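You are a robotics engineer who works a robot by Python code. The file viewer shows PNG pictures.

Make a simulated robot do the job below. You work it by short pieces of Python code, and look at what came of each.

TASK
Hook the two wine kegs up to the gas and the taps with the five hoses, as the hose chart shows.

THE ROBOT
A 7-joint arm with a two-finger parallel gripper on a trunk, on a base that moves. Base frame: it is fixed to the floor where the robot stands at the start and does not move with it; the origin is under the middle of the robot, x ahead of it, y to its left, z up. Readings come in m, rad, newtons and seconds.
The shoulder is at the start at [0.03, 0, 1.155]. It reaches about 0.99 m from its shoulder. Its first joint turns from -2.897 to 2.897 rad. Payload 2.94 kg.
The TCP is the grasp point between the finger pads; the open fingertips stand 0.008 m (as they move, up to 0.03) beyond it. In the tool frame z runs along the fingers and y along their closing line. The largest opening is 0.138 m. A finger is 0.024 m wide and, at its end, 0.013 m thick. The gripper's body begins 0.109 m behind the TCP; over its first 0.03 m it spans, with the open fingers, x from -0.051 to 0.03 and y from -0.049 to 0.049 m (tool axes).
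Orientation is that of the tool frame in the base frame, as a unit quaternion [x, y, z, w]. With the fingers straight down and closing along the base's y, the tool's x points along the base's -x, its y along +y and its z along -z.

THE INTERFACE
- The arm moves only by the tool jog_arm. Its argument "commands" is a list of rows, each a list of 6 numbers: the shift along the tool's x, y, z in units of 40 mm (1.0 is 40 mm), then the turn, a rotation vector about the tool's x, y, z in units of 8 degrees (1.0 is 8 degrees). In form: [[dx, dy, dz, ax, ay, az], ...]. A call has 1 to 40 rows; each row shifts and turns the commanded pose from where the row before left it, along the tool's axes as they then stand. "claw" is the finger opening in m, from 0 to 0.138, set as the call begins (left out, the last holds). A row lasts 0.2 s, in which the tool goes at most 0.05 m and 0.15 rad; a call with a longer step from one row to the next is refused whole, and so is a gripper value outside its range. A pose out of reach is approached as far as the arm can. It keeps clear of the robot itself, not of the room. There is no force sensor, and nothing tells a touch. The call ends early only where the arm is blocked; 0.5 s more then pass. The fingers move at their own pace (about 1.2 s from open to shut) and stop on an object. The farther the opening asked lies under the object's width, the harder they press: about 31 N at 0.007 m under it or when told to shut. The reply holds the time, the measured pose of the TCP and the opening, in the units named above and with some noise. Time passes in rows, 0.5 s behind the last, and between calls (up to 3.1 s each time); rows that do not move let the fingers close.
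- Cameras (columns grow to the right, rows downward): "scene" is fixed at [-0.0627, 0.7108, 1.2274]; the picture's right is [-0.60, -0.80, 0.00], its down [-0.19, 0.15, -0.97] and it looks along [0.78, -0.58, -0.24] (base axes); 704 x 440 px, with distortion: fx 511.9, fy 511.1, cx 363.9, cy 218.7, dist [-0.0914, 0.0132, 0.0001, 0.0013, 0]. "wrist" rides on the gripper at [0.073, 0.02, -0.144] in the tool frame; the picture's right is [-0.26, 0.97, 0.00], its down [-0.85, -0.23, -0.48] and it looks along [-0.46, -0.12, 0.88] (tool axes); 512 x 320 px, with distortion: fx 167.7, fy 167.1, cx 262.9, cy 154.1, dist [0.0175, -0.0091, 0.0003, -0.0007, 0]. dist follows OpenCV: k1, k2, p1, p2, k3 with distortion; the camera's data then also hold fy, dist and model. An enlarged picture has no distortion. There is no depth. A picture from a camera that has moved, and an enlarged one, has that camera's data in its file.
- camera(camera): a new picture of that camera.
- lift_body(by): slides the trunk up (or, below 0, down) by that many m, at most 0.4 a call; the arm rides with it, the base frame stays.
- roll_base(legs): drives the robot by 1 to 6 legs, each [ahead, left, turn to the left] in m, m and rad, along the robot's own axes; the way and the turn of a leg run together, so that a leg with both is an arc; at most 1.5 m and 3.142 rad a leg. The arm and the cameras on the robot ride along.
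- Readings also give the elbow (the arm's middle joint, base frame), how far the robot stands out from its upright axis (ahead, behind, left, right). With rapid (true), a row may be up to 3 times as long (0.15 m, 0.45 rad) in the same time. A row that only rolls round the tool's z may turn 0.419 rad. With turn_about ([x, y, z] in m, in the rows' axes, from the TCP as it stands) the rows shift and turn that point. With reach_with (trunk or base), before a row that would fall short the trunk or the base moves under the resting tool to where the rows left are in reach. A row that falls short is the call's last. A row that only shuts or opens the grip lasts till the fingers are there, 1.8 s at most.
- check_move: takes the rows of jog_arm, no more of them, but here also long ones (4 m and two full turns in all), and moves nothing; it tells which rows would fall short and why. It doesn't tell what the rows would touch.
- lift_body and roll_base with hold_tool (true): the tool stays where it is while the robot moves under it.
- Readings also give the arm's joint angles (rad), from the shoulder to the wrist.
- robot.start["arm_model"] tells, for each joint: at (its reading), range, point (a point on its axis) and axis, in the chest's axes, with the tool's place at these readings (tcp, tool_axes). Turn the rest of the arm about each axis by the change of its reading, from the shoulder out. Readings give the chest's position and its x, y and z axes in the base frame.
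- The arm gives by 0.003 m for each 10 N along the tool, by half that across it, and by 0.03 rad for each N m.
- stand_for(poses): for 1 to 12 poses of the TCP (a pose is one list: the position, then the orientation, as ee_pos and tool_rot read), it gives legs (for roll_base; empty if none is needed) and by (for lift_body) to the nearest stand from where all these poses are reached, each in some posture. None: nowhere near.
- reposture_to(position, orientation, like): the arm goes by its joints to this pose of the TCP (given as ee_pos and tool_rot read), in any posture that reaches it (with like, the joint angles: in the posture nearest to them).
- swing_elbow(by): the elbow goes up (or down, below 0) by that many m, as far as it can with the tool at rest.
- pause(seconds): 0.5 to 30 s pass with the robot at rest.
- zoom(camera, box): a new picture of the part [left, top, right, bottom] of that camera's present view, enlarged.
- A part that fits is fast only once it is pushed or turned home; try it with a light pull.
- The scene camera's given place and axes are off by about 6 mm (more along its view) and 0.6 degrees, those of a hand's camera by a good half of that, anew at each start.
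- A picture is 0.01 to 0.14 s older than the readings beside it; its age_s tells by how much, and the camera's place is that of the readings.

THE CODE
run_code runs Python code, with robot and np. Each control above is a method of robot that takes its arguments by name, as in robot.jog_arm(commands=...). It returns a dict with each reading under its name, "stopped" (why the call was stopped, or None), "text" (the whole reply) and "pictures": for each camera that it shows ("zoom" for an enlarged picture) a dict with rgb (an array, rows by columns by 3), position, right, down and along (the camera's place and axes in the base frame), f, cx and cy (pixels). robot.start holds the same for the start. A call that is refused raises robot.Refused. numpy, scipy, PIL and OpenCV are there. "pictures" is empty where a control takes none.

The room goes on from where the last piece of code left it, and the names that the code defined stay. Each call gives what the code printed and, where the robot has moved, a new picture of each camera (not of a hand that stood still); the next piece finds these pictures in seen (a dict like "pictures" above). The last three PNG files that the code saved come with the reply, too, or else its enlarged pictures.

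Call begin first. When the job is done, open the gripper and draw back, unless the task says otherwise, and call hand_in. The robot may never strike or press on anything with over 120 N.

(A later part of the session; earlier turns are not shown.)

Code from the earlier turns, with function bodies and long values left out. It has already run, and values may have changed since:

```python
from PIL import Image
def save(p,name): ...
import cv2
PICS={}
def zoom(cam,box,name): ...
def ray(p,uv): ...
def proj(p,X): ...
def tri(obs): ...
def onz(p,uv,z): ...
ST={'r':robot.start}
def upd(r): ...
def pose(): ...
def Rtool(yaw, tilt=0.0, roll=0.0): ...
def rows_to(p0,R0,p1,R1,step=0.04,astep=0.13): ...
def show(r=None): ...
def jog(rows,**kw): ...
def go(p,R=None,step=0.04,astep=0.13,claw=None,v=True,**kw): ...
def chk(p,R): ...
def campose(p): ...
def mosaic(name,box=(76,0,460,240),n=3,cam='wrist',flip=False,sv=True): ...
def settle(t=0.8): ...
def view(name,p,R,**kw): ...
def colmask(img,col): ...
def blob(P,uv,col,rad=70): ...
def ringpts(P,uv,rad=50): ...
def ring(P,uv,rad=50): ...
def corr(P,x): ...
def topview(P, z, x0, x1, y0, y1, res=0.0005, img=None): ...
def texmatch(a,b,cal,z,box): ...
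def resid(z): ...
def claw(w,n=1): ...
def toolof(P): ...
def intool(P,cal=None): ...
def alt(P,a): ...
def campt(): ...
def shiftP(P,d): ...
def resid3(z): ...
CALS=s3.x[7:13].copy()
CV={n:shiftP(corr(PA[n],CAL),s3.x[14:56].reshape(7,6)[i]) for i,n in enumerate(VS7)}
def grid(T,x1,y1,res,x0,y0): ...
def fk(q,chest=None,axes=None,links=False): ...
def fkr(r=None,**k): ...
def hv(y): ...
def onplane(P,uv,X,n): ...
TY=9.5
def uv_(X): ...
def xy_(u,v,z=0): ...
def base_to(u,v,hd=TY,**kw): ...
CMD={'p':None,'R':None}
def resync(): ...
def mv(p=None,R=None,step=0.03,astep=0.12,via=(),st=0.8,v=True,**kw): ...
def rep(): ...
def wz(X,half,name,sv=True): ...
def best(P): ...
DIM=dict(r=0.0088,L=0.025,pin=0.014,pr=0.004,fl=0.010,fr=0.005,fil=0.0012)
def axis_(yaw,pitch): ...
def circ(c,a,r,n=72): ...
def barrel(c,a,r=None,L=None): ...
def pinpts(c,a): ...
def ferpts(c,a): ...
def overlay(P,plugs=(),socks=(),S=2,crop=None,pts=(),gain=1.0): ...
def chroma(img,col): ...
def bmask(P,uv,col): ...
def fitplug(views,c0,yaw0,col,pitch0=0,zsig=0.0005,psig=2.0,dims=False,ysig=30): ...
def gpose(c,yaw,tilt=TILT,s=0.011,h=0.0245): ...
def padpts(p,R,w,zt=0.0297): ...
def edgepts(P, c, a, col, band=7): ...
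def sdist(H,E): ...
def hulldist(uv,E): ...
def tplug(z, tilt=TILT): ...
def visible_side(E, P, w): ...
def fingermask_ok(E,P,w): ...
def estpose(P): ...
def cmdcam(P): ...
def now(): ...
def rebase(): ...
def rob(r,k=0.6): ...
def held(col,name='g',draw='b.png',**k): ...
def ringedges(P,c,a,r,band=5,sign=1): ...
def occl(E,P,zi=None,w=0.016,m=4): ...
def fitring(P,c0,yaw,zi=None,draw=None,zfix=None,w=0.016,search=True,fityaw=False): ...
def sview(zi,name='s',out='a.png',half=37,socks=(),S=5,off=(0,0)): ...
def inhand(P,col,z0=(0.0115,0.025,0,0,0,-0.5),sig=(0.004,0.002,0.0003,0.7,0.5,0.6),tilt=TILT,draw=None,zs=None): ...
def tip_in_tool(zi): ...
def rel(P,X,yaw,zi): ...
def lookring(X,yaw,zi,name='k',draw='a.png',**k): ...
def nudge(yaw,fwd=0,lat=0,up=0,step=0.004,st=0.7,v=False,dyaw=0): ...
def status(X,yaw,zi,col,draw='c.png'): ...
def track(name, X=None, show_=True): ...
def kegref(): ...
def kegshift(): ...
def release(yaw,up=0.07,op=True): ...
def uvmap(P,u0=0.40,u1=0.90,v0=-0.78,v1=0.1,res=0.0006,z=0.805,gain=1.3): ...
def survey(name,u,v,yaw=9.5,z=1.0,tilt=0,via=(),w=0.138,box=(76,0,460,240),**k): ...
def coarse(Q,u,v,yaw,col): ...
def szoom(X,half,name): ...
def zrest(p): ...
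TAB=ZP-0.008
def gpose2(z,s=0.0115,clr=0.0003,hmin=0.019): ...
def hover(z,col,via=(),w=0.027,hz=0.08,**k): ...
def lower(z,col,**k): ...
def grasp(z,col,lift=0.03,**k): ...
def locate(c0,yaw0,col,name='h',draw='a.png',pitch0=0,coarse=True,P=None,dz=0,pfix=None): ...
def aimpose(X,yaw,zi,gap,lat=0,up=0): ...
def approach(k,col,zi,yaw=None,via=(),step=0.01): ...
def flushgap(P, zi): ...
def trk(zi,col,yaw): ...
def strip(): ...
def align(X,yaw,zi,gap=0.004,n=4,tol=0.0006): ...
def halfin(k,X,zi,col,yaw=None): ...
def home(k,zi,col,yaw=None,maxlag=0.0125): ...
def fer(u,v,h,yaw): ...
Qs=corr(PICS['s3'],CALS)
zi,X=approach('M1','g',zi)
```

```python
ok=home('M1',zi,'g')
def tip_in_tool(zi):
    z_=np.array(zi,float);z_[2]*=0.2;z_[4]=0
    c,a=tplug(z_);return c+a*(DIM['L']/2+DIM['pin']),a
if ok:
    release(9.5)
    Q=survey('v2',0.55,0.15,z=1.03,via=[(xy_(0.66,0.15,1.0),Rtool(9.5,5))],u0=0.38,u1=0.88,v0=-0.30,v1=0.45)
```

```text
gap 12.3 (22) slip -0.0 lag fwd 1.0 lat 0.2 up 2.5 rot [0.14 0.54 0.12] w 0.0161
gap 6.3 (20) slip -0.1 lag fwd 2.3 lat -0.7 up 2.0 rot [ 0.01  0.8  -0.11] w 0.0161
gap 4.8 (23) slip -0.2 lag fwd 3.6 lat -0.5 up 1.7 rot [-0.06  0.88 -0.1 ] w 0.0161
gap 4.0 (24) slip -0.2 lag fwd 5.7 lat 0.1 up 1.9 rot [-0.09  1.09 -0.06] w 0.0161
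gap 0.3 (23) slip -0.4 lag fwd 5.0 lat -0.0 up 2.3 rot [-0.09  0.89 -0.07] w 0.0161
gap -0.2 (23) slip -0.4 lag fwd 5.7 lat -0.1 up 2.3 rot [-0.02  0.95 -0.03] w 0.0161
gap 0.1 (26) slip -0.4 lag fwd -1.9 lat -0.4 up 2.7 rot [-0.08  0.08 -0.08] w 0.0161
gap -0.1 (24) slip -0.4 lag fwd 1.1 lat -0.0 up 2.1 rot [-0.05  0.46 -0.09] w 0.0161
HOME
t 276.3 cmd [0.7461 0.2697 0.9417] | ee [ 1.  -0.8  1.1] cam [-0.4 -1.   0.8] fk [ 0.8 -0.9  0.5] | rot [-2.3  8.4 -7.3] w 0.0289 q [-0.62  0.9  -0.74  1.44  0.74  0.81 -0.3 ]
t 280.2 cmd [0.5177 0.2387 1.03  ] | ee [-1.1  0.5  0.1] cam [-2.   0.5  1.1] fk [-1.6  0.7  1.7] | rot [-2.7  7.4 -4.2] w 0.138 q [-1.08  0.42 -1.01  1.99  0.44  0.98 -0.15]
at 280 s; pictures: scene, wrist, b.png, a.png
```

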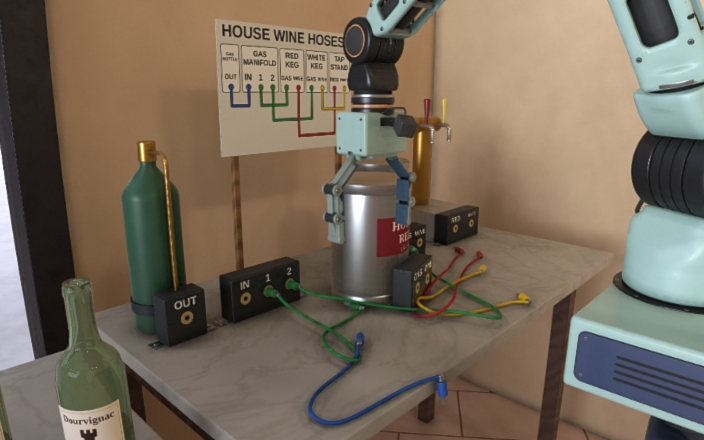

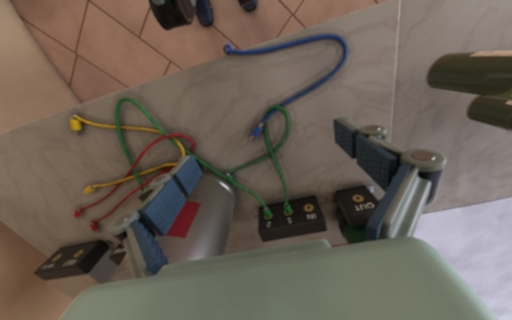

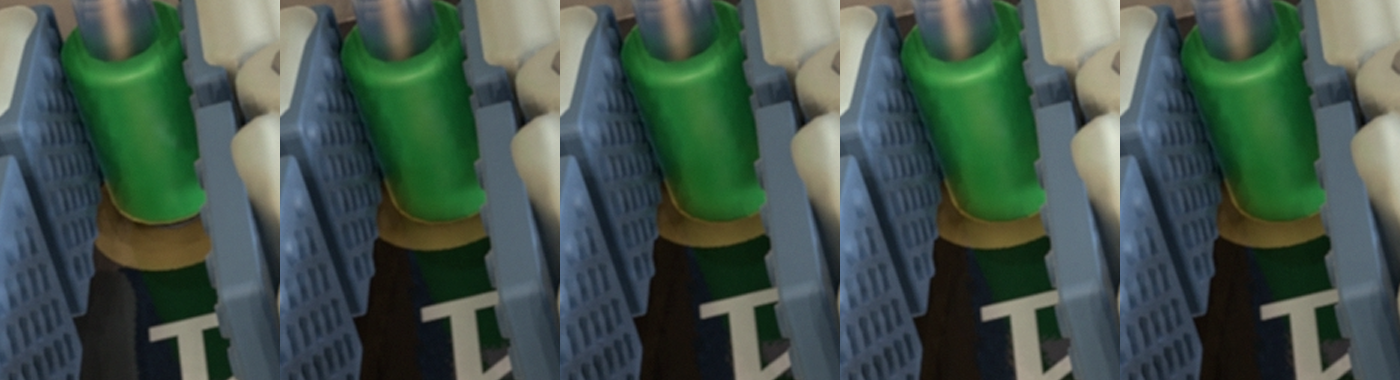

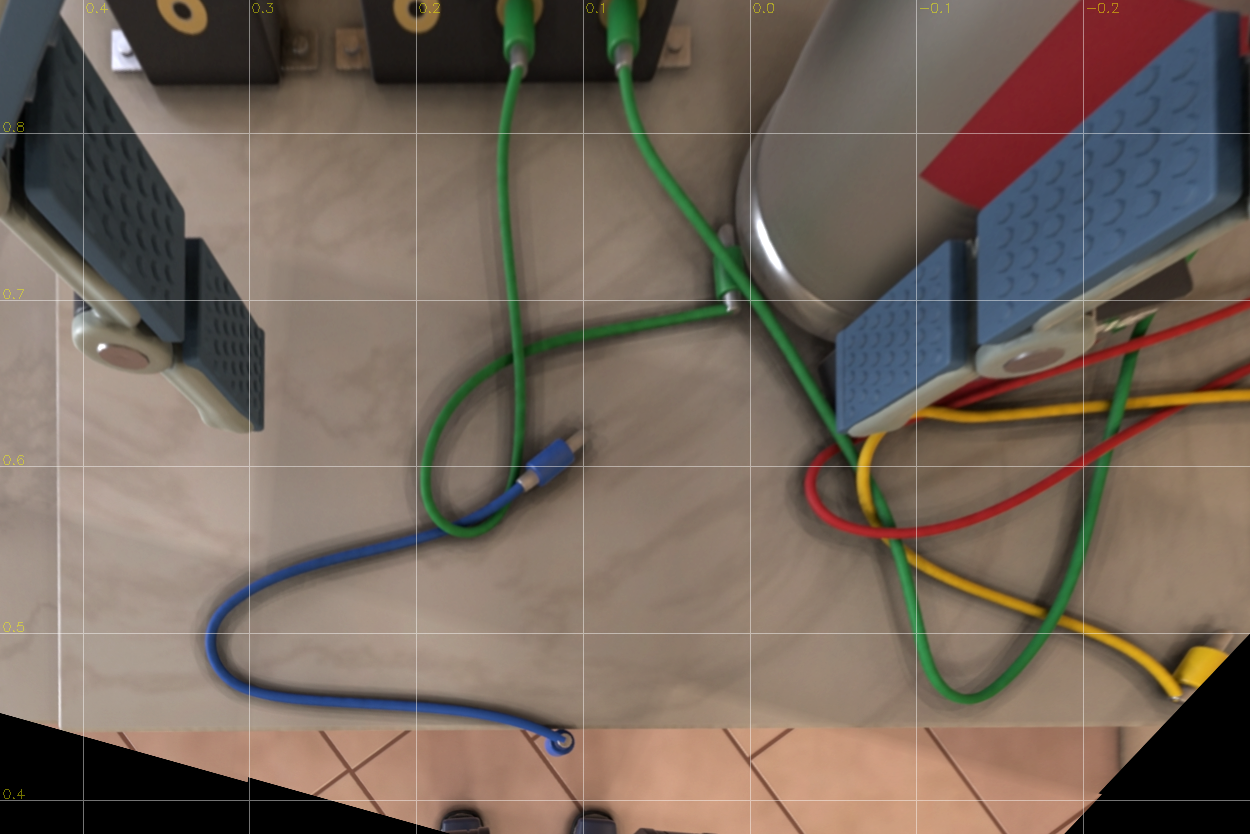

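```python
print('bottles',uv_(onz(CV['c1'],(1365,195),TAB)),uv_(onz(CV['c3'],(1240,330),TAB)),uv_(onz(CV['c3'],(1272,490),TAB)))
print('elbow',uv_(ST['r']['elbow']))
ZH=TAB+0.0035
def hosehover(u,v,yaw,w=0.024,via=(),hz=0.03):
    p=xy_(u,v,TAB+0.030);mv(p+[0,0,0.09],Rtool(yaw,0),via=via,claw=w,st=0);mv(p+[0,0,hz],Rtool(yaw,0),step=0.015)
    return hoselook(u,v)
def hoselook(u,v,out='a.png',r=0.05):
    P=wz(xy_(u,v,ZH),45,'h',sv=False);Q=cmdcam(P);res=0.00015
    T=uvmap(Q,u-r,u+r,v-r,v+r,res=res,z=ZH);pn,Rn=now();w=ST['r']['gripper_width']
    px=lambda X:(int((v+r-uv_(X)[1])/res),int((u+r-uv_(X)[0])/res))
    for sg in (-1,1):
        pts=[px(pn+Rn.apply([x,sg*y,0.0297])) for x,y in ((-0.012,w/2),(0.012,w/2),(0.012,w/2+0.013),(-0.012,w/2+0.013))];cv2.polylines(T,[np.array(pts,np.int32)],True,(255,255,0),1)
    cv2.drawMarker(T,px(pn+Rn.apply([0,0,0.0297])),(255,255,0),cv2.MARKER_CROSS,14,1);Image.fromarray(T).save(out);print('tip centre',uv_(pn+Rn.apply([0,0,0.0297])));return Q
Qh=hosehover(0.495,0.323,9.5,via=[(xy_(0.51,0.25,1.0),Rtool(9.5,0))])
```

```text
bottles [0.5819 0.4818 0.7996] [0.5972 0.4777 0.7996] [0.687  0.5691 0.7996]
elbow [0.2441 0.1803 1.4769]
t 284.2 cmd [0.4349 0.4003 0.8596] | ee [0.9 0.1 1.8] cam [-0.3  1.1 -0.2] fk [ 0.6 -0.   1.8] | rot [-2.2  4.1 -1.9] w 0.0244 q [-1.2   0.77 -0.67  1.98  0.77  0.67  0.03]
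tip centre [0.4953 0.3232 0.8312]
at 284 s; pictures: scene, wrist, a.png
```

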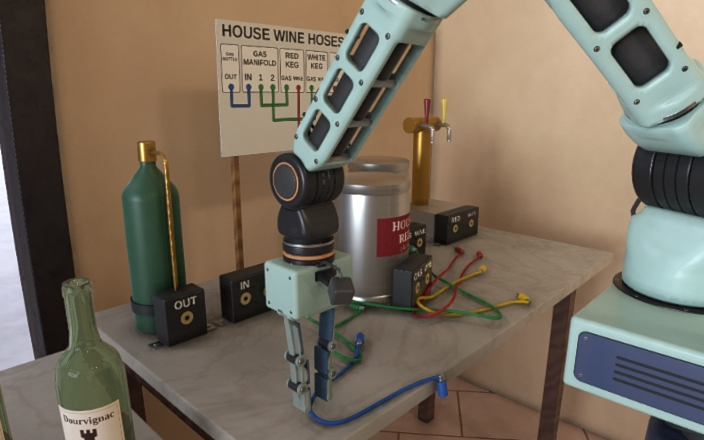

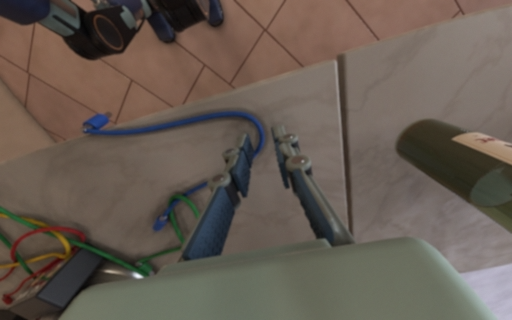

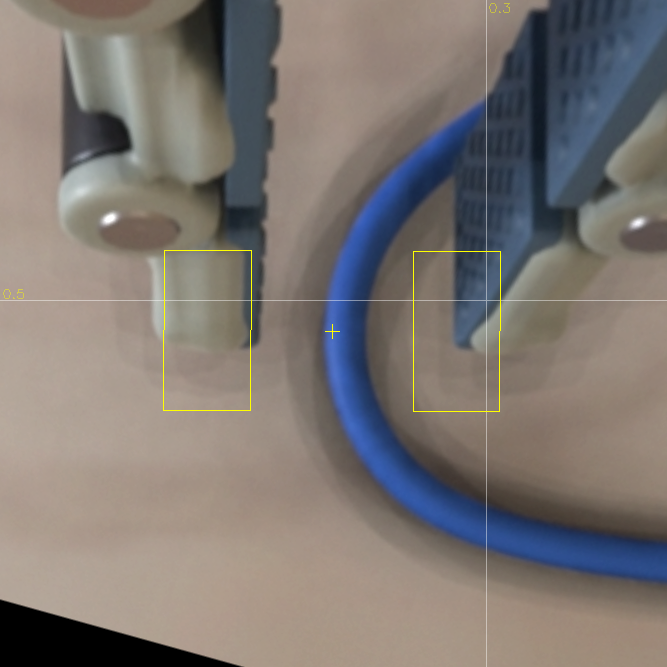

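```python
def hosegrab(u,v,yaw,w=0.002):
    rebase();p=xy_(u,v,TAB+0.0297);mv(p+[0,0,0.01],Rtool(yaw,0),step=0.008,st=0);mv(p,Rtool(yaw,0),step=0.004,st=0.6)
    claw(w);settle(0.5);print('width',ST['r']['gripper_width'])
hosegrab(0.495,0.3205,9.5)
mv(xy_(0.50,0.325,TAB+0.06),step=0.008)
print('width',ST['r']['gripper_width'])
if ST['r']['gripper_width']>0.0035:
    mv(xy_(0.56,0.345,TAB+0.17),via=[(xy_(0.52,0.335,TAB+0.11),None)],step=0.008)
P=zoom('scene',[240,240,560,440],'s3')
```

```text
t 286.8 cmd [0.4353 0.3978 0.8293] | ee [-0.4  0.6  0.2] cam [-0.8 -0.9  0.4] fk [-0.5 -1.   1. ] | rot [-2.4  3.7 -2.2] w 0.0244 q [-1.14  0.83 -0.6   1.98  0.82  0.6  -0.02]
width 0.0047
t 290.1 cmd [0.4395 0.4031 0.8596] | ee [ 0.2 -0.1 -0.8] cam [-0.4  0.  -1.9] fk [ 0.3 -0.6  0.2] | rot [ 4.4 -0.9 -3.4] w 0.0052 q [-1.19  0.78 -0.67  1.97  0.79  0.67  0.01]
width 0.0052
t 294.7 cmd [0.4954 0.4327 0.9696] | ee [ 1.6 -0.5 -1.1] cam [ 0.1 -1.3 -1.1] fk [-0.1 -0.9 -0.6] | rot [ 4.1 -1.3 -4.9] w 0.0059 q [-1.2   0.72 -0.82  1.72  0.62  0.99  0.15]
at 295 s; pictures: scene, wrist, s3.png
```

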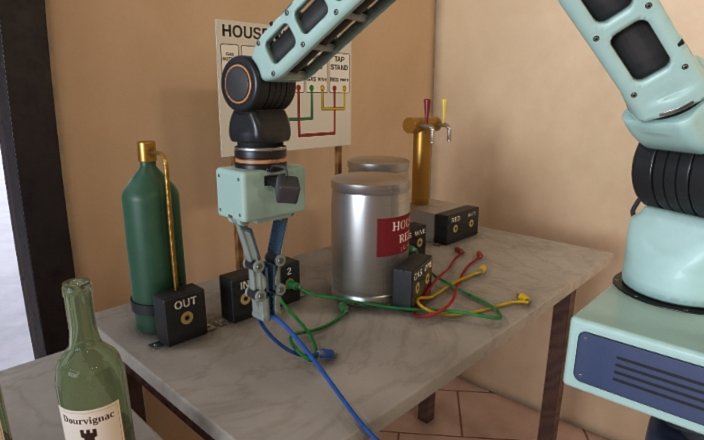

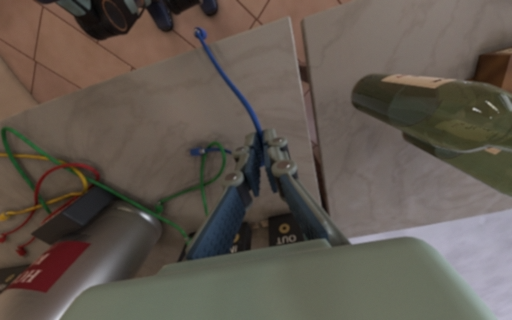

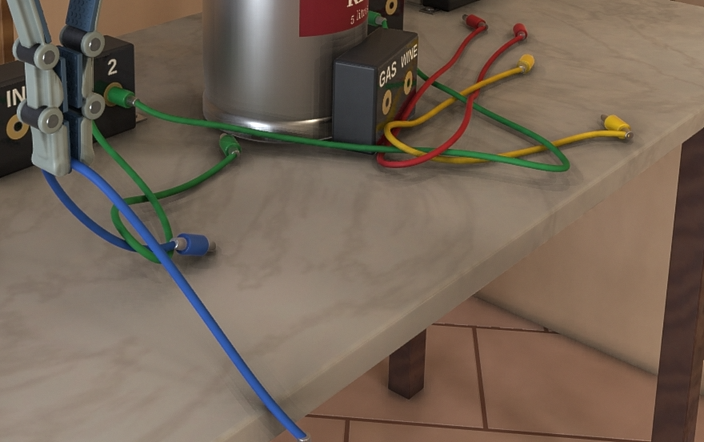

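```python
mv(xy_(0.59,0.335,TAB+0.27),step=0.008)
P=zoom('scene',[170,180,520,440],'s3')
```

```text
STOPPED stopped in row 2: the arm was blocked; the commanded pose is now the measured one
clock: 298.6
ee_pos: [0.4974, 0.4314, 0.9719]
tool_rot: [-0.082, 0.997, 0.003, 0.001]
gripper_width: 0.0056
joint angles: [-1.201, 0.712, -0.826, 1.709, 0.614, 0.993, 0.15]
elbow: [0.21, 0.3147, 1.413]
joints allow a turn about the tool's z of: [3.142, -4.363]
trunk travel left (down, up): [-0.374, 0.079]
robot x, y, heading: [0.1056, 0.0675, 0.169]
stands out: [0.499, 0.283, 0.341, 0.283]
chest position: [0.1032, 0.0691, 1.1549]
chest axes: [[0.9868, 0.1617, -0.0001], [-0.1617, 0.9868, 0.0], [0.0, 0.0, 1.0]]
stopped in row 2: the arm was blocked; the commanded pose is now the measured one
t 299.4 cmd [0.4966 0.4314 0.9713] | ee [ 0.6 -0.2  0.7] cam [-0.5  0.1 -0.7] fk [0.6 0.8 1.2] | rot [-1.2 -0.3 -1.5] w 0.0046 q [-1.2   0.71 -0.82  1.71  0.62  0.99  0.15]
at 299 s; pictures: scene, wrist, s3.png
```

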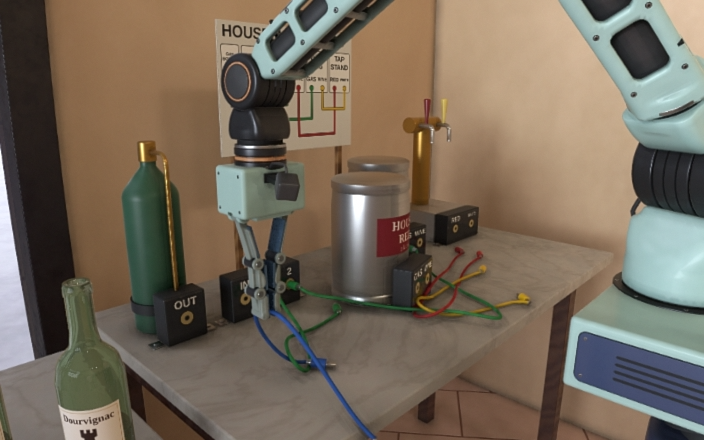

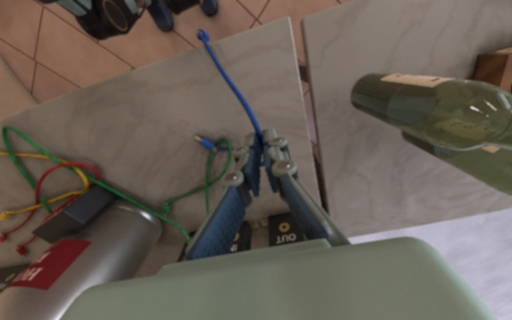

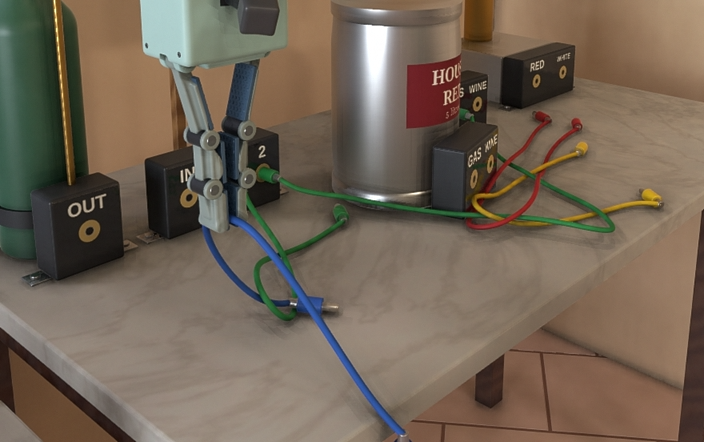

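```python
pn,Rn=now()
P=wz(pn+Rn.apply([0,0,0.025]),30,'h',sv=False);i0=overlay(P,S=1.38,gain=1.4)
Qs=szoom(pn+Rn.apply([0,0,0.025]),37,'s');i1=overlay(Qs,S=1,gain=1.2)
Image.fromarray(np.hstack([i0[:441],i1[:441]])).save('a.png')
ws=[]
for i in range(5):
    r=settle(0.5);ws.append((r['gripper_width'],r['ee_pos'],r['joint angles']))
for w in ws:print(w)
P=zoom('scene',[170,260,430,440],'s3')
print(robot.check_move(commands=[[0,0,-0.2,0,0,0]]*12)['text'])
```

```text
(0.0056, [0.4969, 0.4318, 0.9729], [-1.199, 0.714, -0.824, 1.709, 0.614, 0.997, 0.15])
(0.005, [0.4965, 0.4317, 0.9728], [-1.201, 0.712, -0.824, 1.71, 0.614, 0.995, 0.15])
(0.0043, [0.4966, 0.4317, 0.9729], [-1.201, 0.714, -0.824, 1.709, 0.614, 0.993, 0.15])
(0.0043, [0.496, 0.432, 0.9718], [-1.201, 0.712, -0.824, 1.709, 0.614, 0.997, 0.15])
(0.0043, [0.4968, 0.4322, 0.9717], [-1.201, 0.714, -0.824, 1.709, 0.616, 0.993, 0.15])
every row is in reach
at 306 s; pictures: scene, wrist, s.png, a.png, s3.png
```

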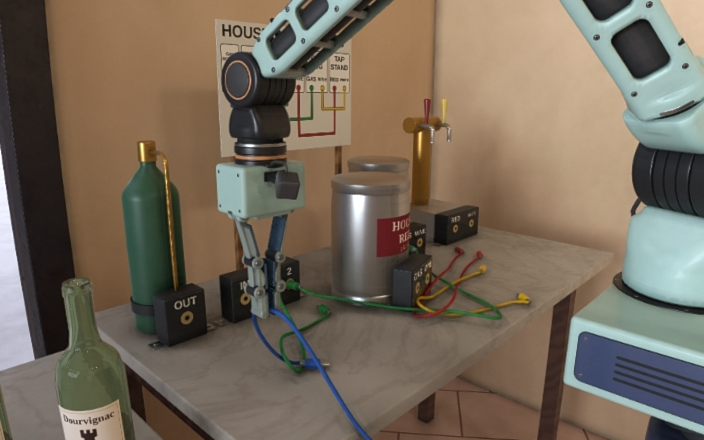

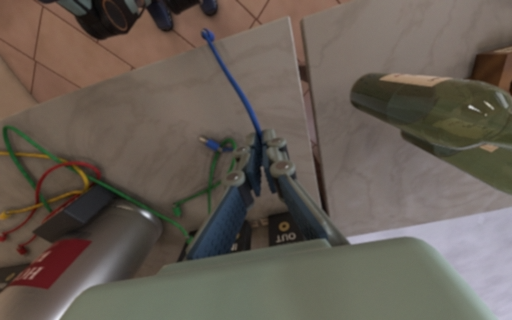

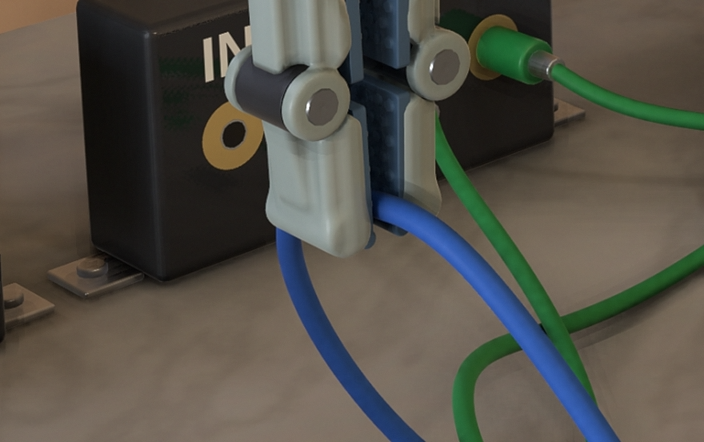

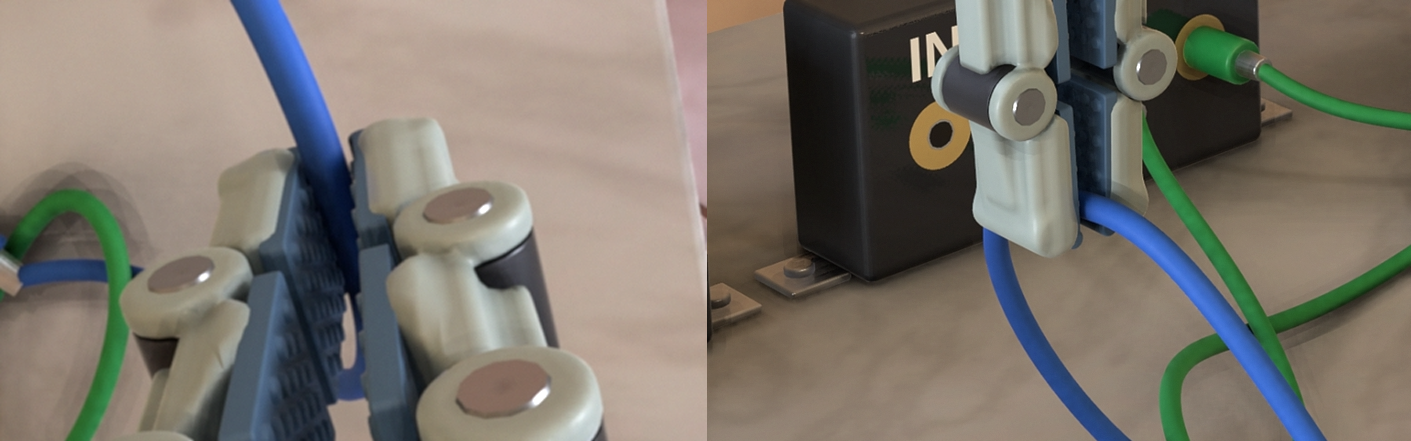

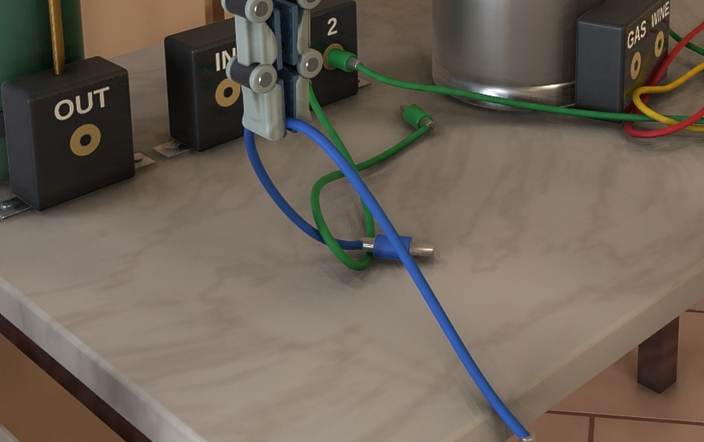

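```python
rebase()
for u,v,h in [(0.57,0.342,0.20),(0.585,0.338,0.24),(0.60,0.335,0.28)]:
    r=mv(xy_(u,v,TAB+h),step=0.01,st=0);print(r['gripper_width'],r['ee_pos'])
    if r['stopped']:break
settle(0.5);rep()
P=zoom('scene',[150,170,520,440],'s3')
```

```text
0.0054 [0.5054, 0.4321, 0.9985]
0.0057 [0.5207, 0.4298, 1.0397]
0.0049 [0.5352, 0.4259, 1.082]
t 313.8 cmd [0.5365 0.4294 1.0796] | ee [-1.2 -3.3  1.9] cam [-1.5 -2.3  0.3] fk [-0.6 -1.4  2.4] | rot [-0.4 -1.2  0.7] w 0.0034 q [-1.14  0.64 -0.89  1.48  0.52  1.27  0.19]
at 314 s; pictures: scene, wrist, s3.png
```

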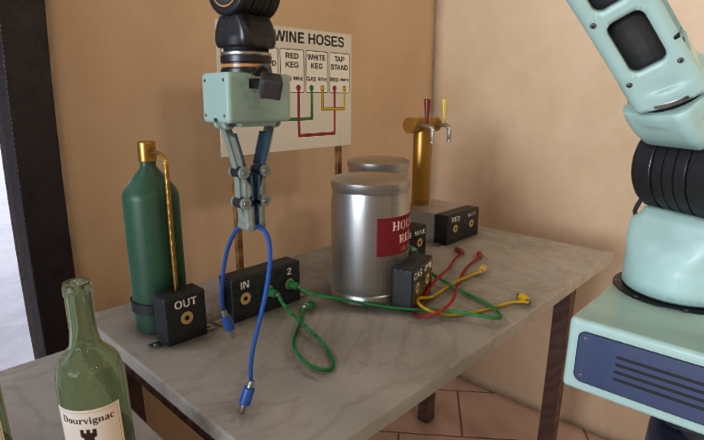

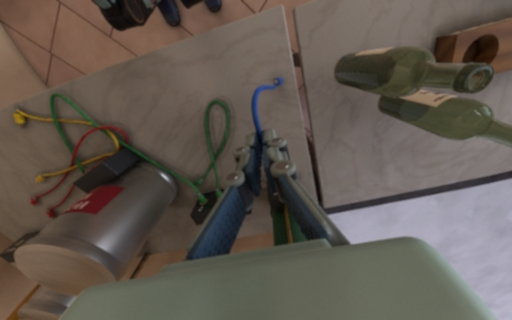

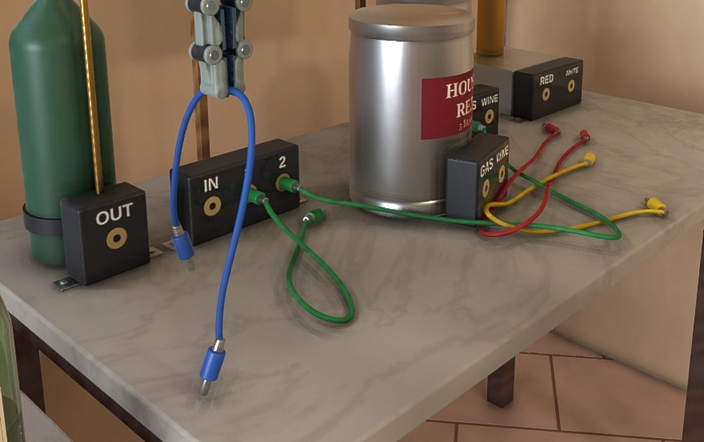

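```python
Rq=Rtool(99.5,0)
r=mv(xy_(0.72,0.305,TAB+0.315),Rq,via=[(xy_(0.62,0.32,TAB+0.315),Rtool(30,0))],step=0.015,astep=0.14,st=0);print(r['gripper_width'])
if not r['stopped']:
    r=mv(xy_(0.485,0.305,TAB+0.037),Rq,via=[(xy_(0.71,0.305,TAB+0.28),Rq),(xy_(0.64,0.305,TAB+0.225),Rq),(xy_(0.56,0.305,TAB+0.14),Rq),(xy_(0.505,0.305,TAB+0.07),Rq)],step=0.015,st=0);print(r['gripper_width'])
    if not r['stopped']:
        claw(0.026);mv(xy_(0.485,0.305,TAB+0.12),Rq,step=0.015)
```

```text
0.0041
0.0041
t 328.6 cmd [0.428  0.3809 0.9196] | ee [-0.5 -0.4 -0.8] cam [-1.7  0.8 -1.4] fk [-1.4 -1.1 -0.2] | rot [ 2.6 -2.9 -1.4] w 0.0255 q [-1.07  0.53 -0.51  2.06  0.42  0.65 -1.29]
at 329 s; pictures: scene, wrist
```

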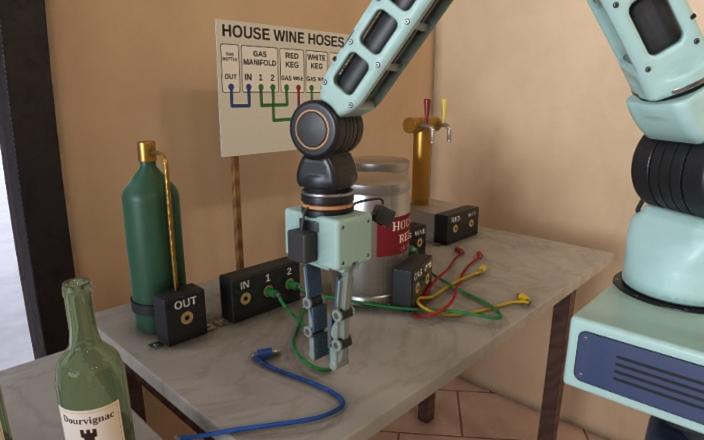

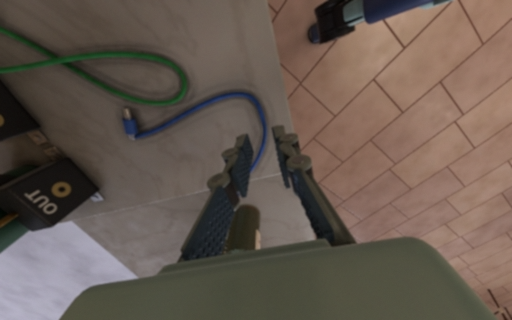

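```python
Q=survey('v3',0.53,0.27,z=1.05,via=[(xy_(0.49,0.28,1.03),Rtool(70,0))],u0=0.38,u1=0.88,v0=-0.15,v1=0.62)
```

```text
t 334.0 cmd [0.4782 0.3538 1.05  ] | ee [-1.1 -2.   0.8] cam [-0.4 -0.8 -0.2] fk [-0.8 -1.4  0.8] | rot [ 0.7 -3.1 -0.2] w 0.138 q [-1.32  0.45 -1.    1.88  0.44  1.05  0.13]
at 334 s; pictures: scene, wrist, a.png
```

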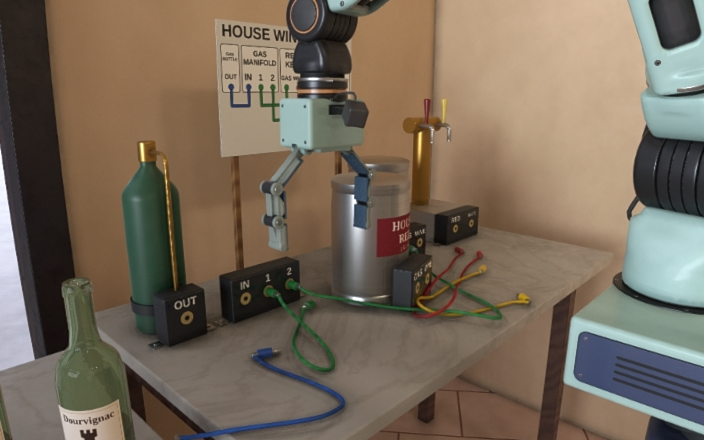

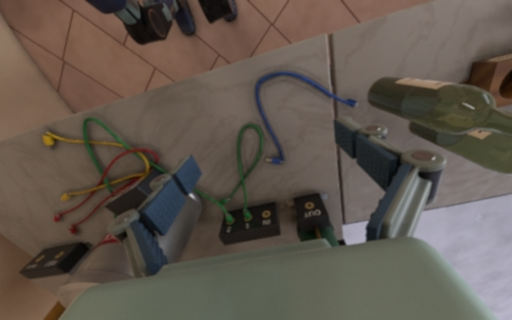

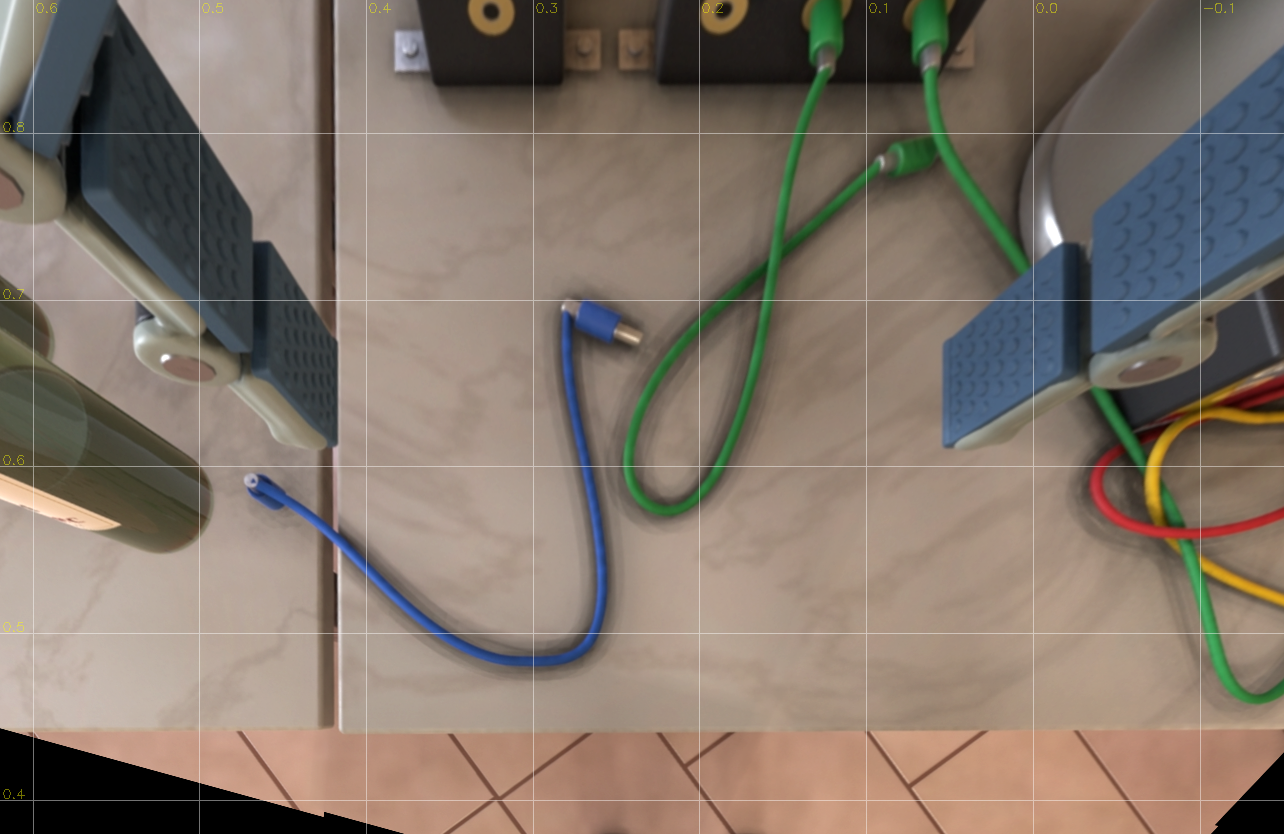

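```python
yw=-50+TY
Rg=Rtool(yw,10)
def tipto(u,v,h,R): return xy_(u,v,TAB+h+0.012*abs(R.apply([1,0,0])[2]))-R.apply([0,0,0.0295])
mv(tipto(0.755,0.117,0.12,Rg),Rg,via=[(xy_(0.66,0.18,1.02),Rtool(0,5))],claw=0.016,st=0)
mv(tipto(0.755,0.117,0.05,Rg),Rg,step=0.015)
Qh=hoselook(0.755,0.117,r=0.06)
```

```text
t 339.0 cmd [0.7214 0.2433 0.8807] | ee [ 0.7 -0.8  0.2] cam [-1.5  0.4  0.5] fk [ 0.3 -1.5  0.1] | rot [ 3.  -3.1 -1.1] w 0.0163 q [-0.72  1.13 -0.93  1.4   0.86  0.95  0.55]
tip centre [0.7549 0.1162 0.8517]
at 339 s; pictures: scene, wrist, a.png
```

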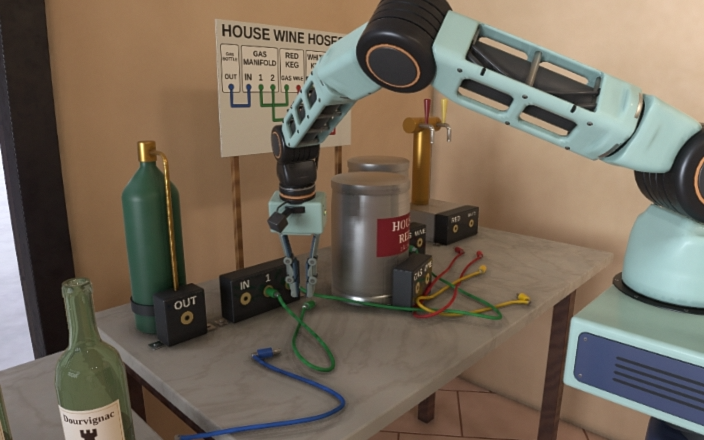

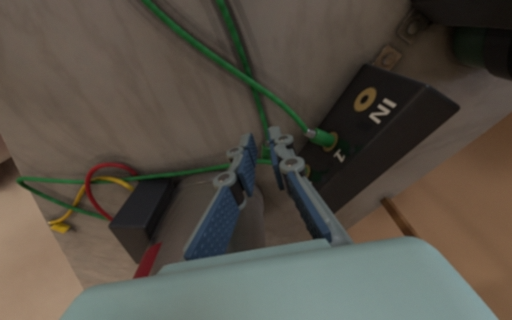

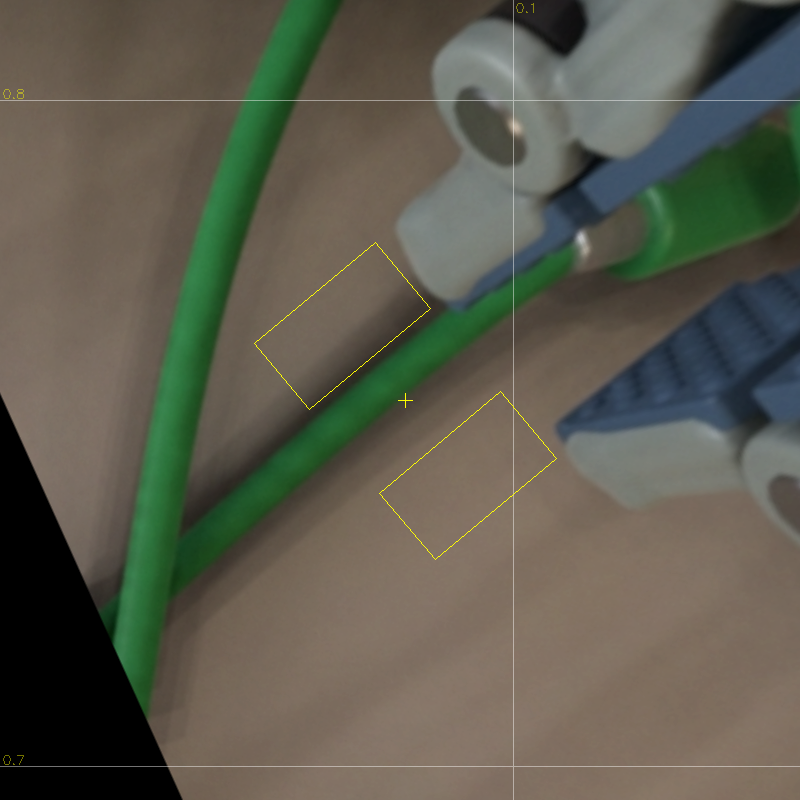

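```python
rebase();mv(tipto(0.7605,0.115,0.008,Rg),Rg,step=0.008,st=0);mv(tipto(0.7605,0.115,0.0003,Rg),Rg,step=0.004,st=0.5)
r=claw(0.005);print('w',r['gripper_width'])
def wp(u,v,h,yt,tilt=10): R=Rtool(yt+TY,tilt);return tipto(u,v,h,R),R
r=mv(*wp(0.565,0.035,0.004,-100),via=[wp(0.735,0.13,0.004,-55),wp(0.69,0.115,0.004,-70),wp(0.625,0.08,0.004,-85)],step=0.015,astep=0.12,st=0);print('w',r['gripper_width'],r['stopped'])
claw(0.02);mv(CMD['p']+[0,0,0.07],step=0.015)
P=zoom('scene',[240,255,560,440],'s3')
```

```text
t 341.7 cmd [0.7272 0.2423 0.831 ] | ee [0.6 0.7 0.2] cam [-0.   0.5  0.9] fk [ 1.2 -0.7  0.6] | rot [ 2.3  0.3 -0.1] w 0.0163 q [-0.68  1.21 -0.87  1.36  0.88  0.88  0.55]
w 0.0059
w 0.0059 None
t 349.1 cmd [0.5515 0.1329 0.9047] | ee [ 2.1 -0.4 -0.5] cam [ 0.1 -0.6  1. ] fk [ 1.  -2.7 -0.3] | rot [-7.1  1.   7.2] w 0.0198 q [-0.96  0.96 -1.16  2.02  0.92  0.9   1.06]
at 349 s; pictures: scene, wrist, s3.png
```

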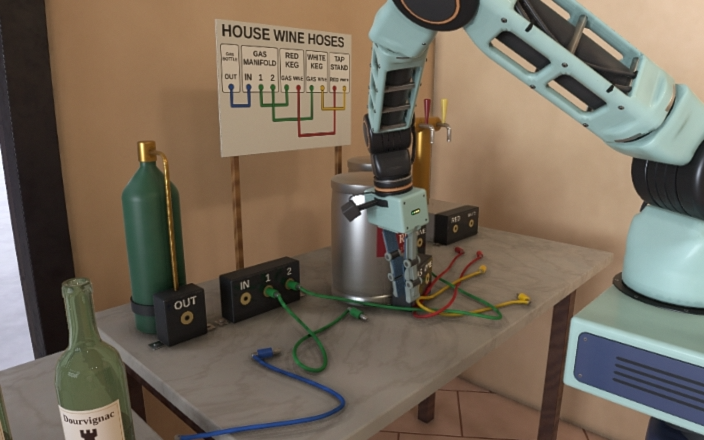

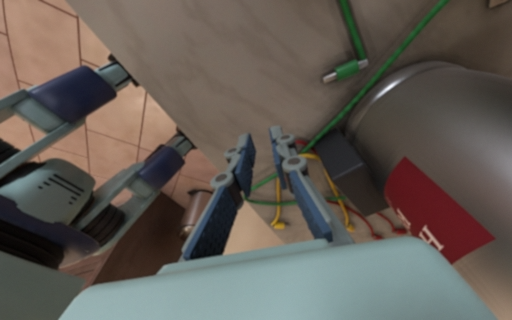

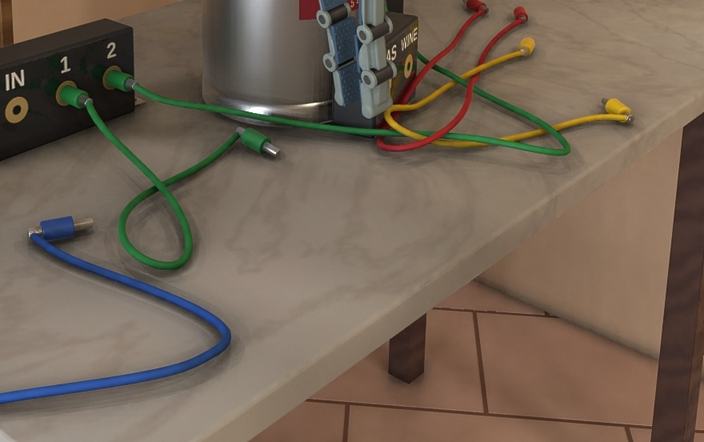

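```python
Q=survey('v4',0.58,0.12,z=1.0,via=[(xy_(0.56,0.08,1.0),Rtool(-50,0))],u0=0.42,u1=0.86,v0=-0.2,v1=0.45,w=0.10)
```

```text
t 354.4 cmd [0.5522 0.2141 1.    ] | ee [-0.2  0.8  0.6] cam [-2.   0.9  1. ] fk [-0.4  0.7  0.1] | rot [-0.4 -0.7  1.9] w 0.1002 q [-0.9   0.52 -0.93  1.94  0.52  0.94 -0.28]
at 354 s; pictures: scene, wrist, a.png
```

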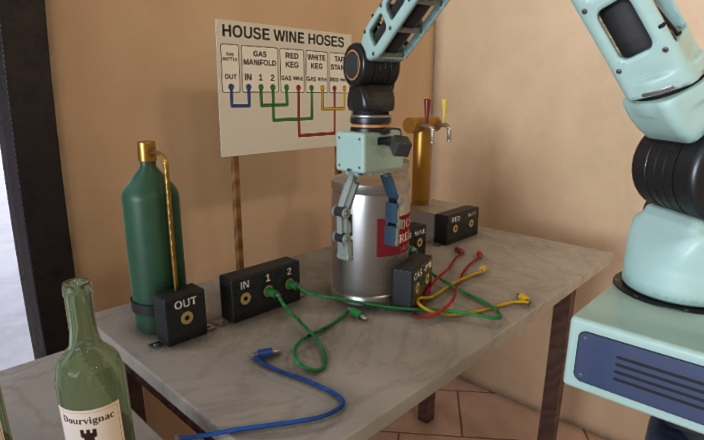

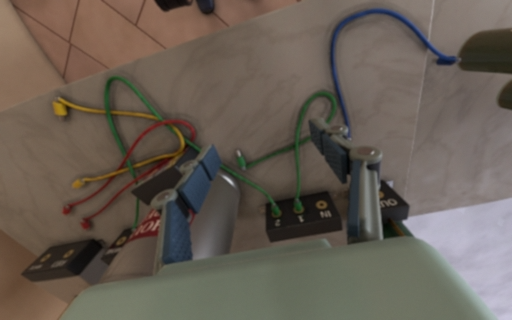

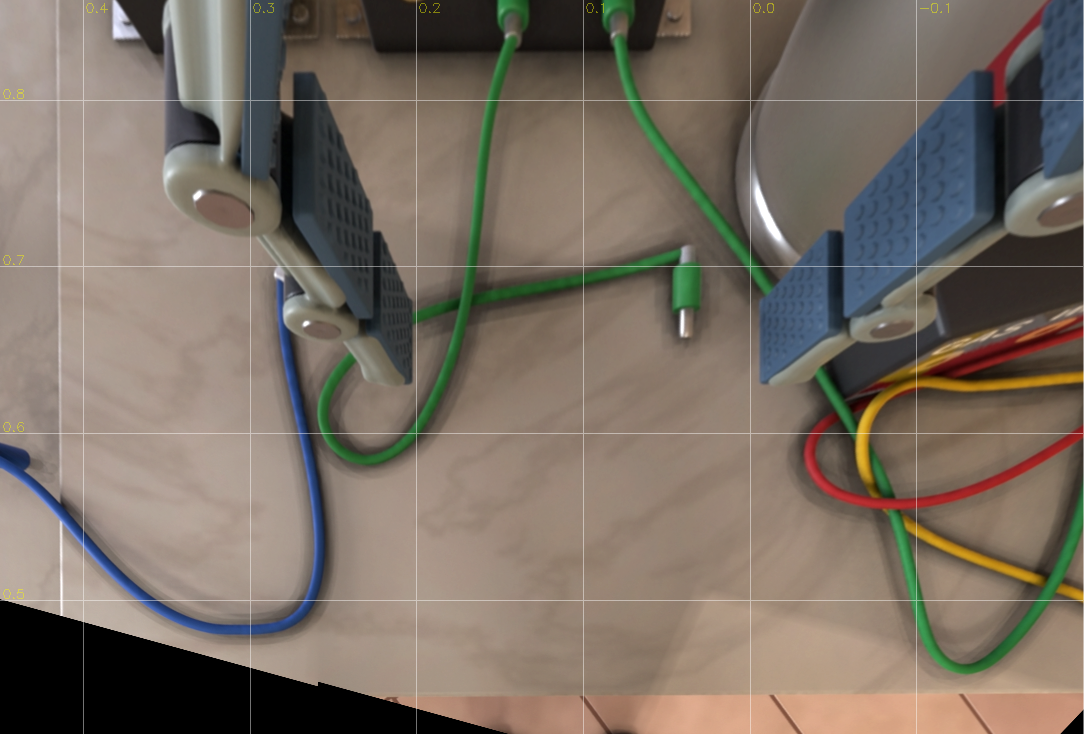

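```python
p,Rg=wp(0.698,0.078,0.04,-79)
mv(p+[0,0,0.06],Rg,via=[(xy_(0.62,0.13,0.98),Rtool(-40,5))],claw=0.016,st=0);mv(p,Rg,step=0.015)
Qh=hoselook(0.698,0.078,r=0.06)
```

```text
t 359.5 cmd [0.6738 0.1969 0.8707] | ee [-0.2 -0.3 -1. ] cam [-2.   2.2 -1.4] fk [ 0.1  0.2 -1.1] | rot [-2.9 -1.3  5.2] w 0.0165 q [-0.78  1.13 -1.02  1.57  0.91  0.96  0.92]
tip centre [0.6977 0.0785 0.8403]
at 359 s; pictures: scene, wrist, a.png
```

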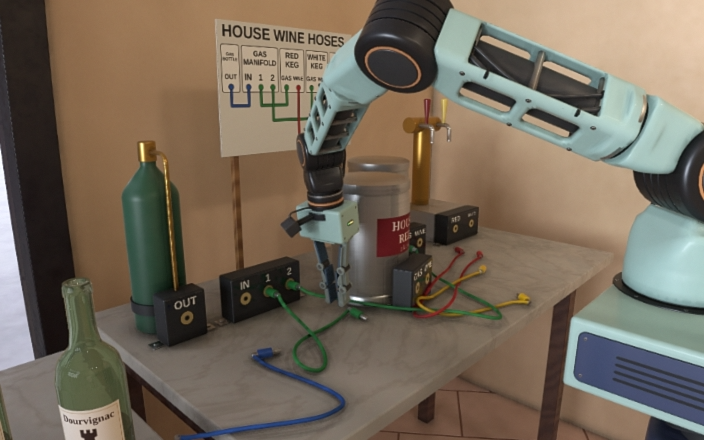

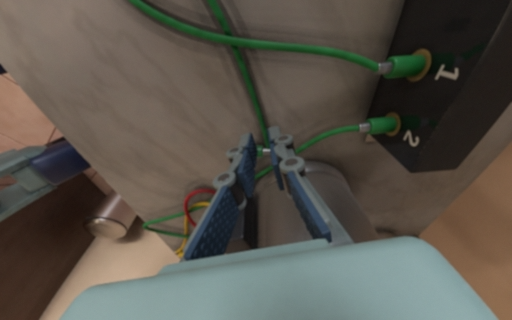

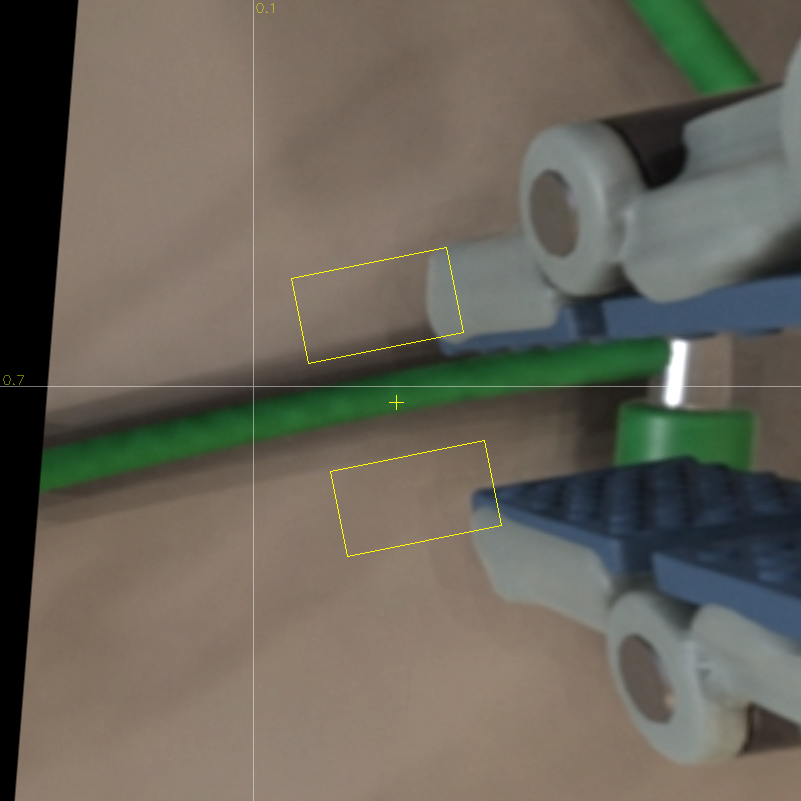

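```python
rebase();mv(*wp(0.6998,0.074,0.008,-79),step=0.008,st=0);mv(*wp(0.6998,0.074,0.0003,-79),step=0.004,st=0.5)
r=claw(0.005);print('w',r['gripper_width'])
r=mv(*wp(0.672,0.128,0.002,-98),via=[wp(0.688,0.102,0.002,-88)],step=0.008,astep=0.1,st=0.5,v=False);print('w',r['gripper_width'],r['stopped'])
claw(0.016);mv(CMD['p']+[0,0.0,0.06],step=0.012)
P=zoom('scene',[170,255,490,440],'s3')
```

```text
t 362.0 cmd [0.6762 0.1933 0.831 ] | ee [ 2.2 -0.7  1.3] cam [-0.5 -1.4  0.8] fk [ 1.5 -0.6  0.2] | rot [-2.6 -0.2 -2.4] w 0.0165 q [-0.74  1.19 -0.96  1.55  0.94  0.91  0.92]
w 0.0052
w 0.0052 None
t 367.9 cmd [0.6415 0.2423 0.8927] | ee [1.1 0.  0.8] cam [-0.2 -0.1  0.4] fk [0.7 0.  0.1] | rot [-0.6 -0.2  0.9] w 0.0159 q [-0.91  1.15 -1.1   1.56  0.92  1.1   1.34]
at 368 s; pictures: scene, wrist, s3.png
```

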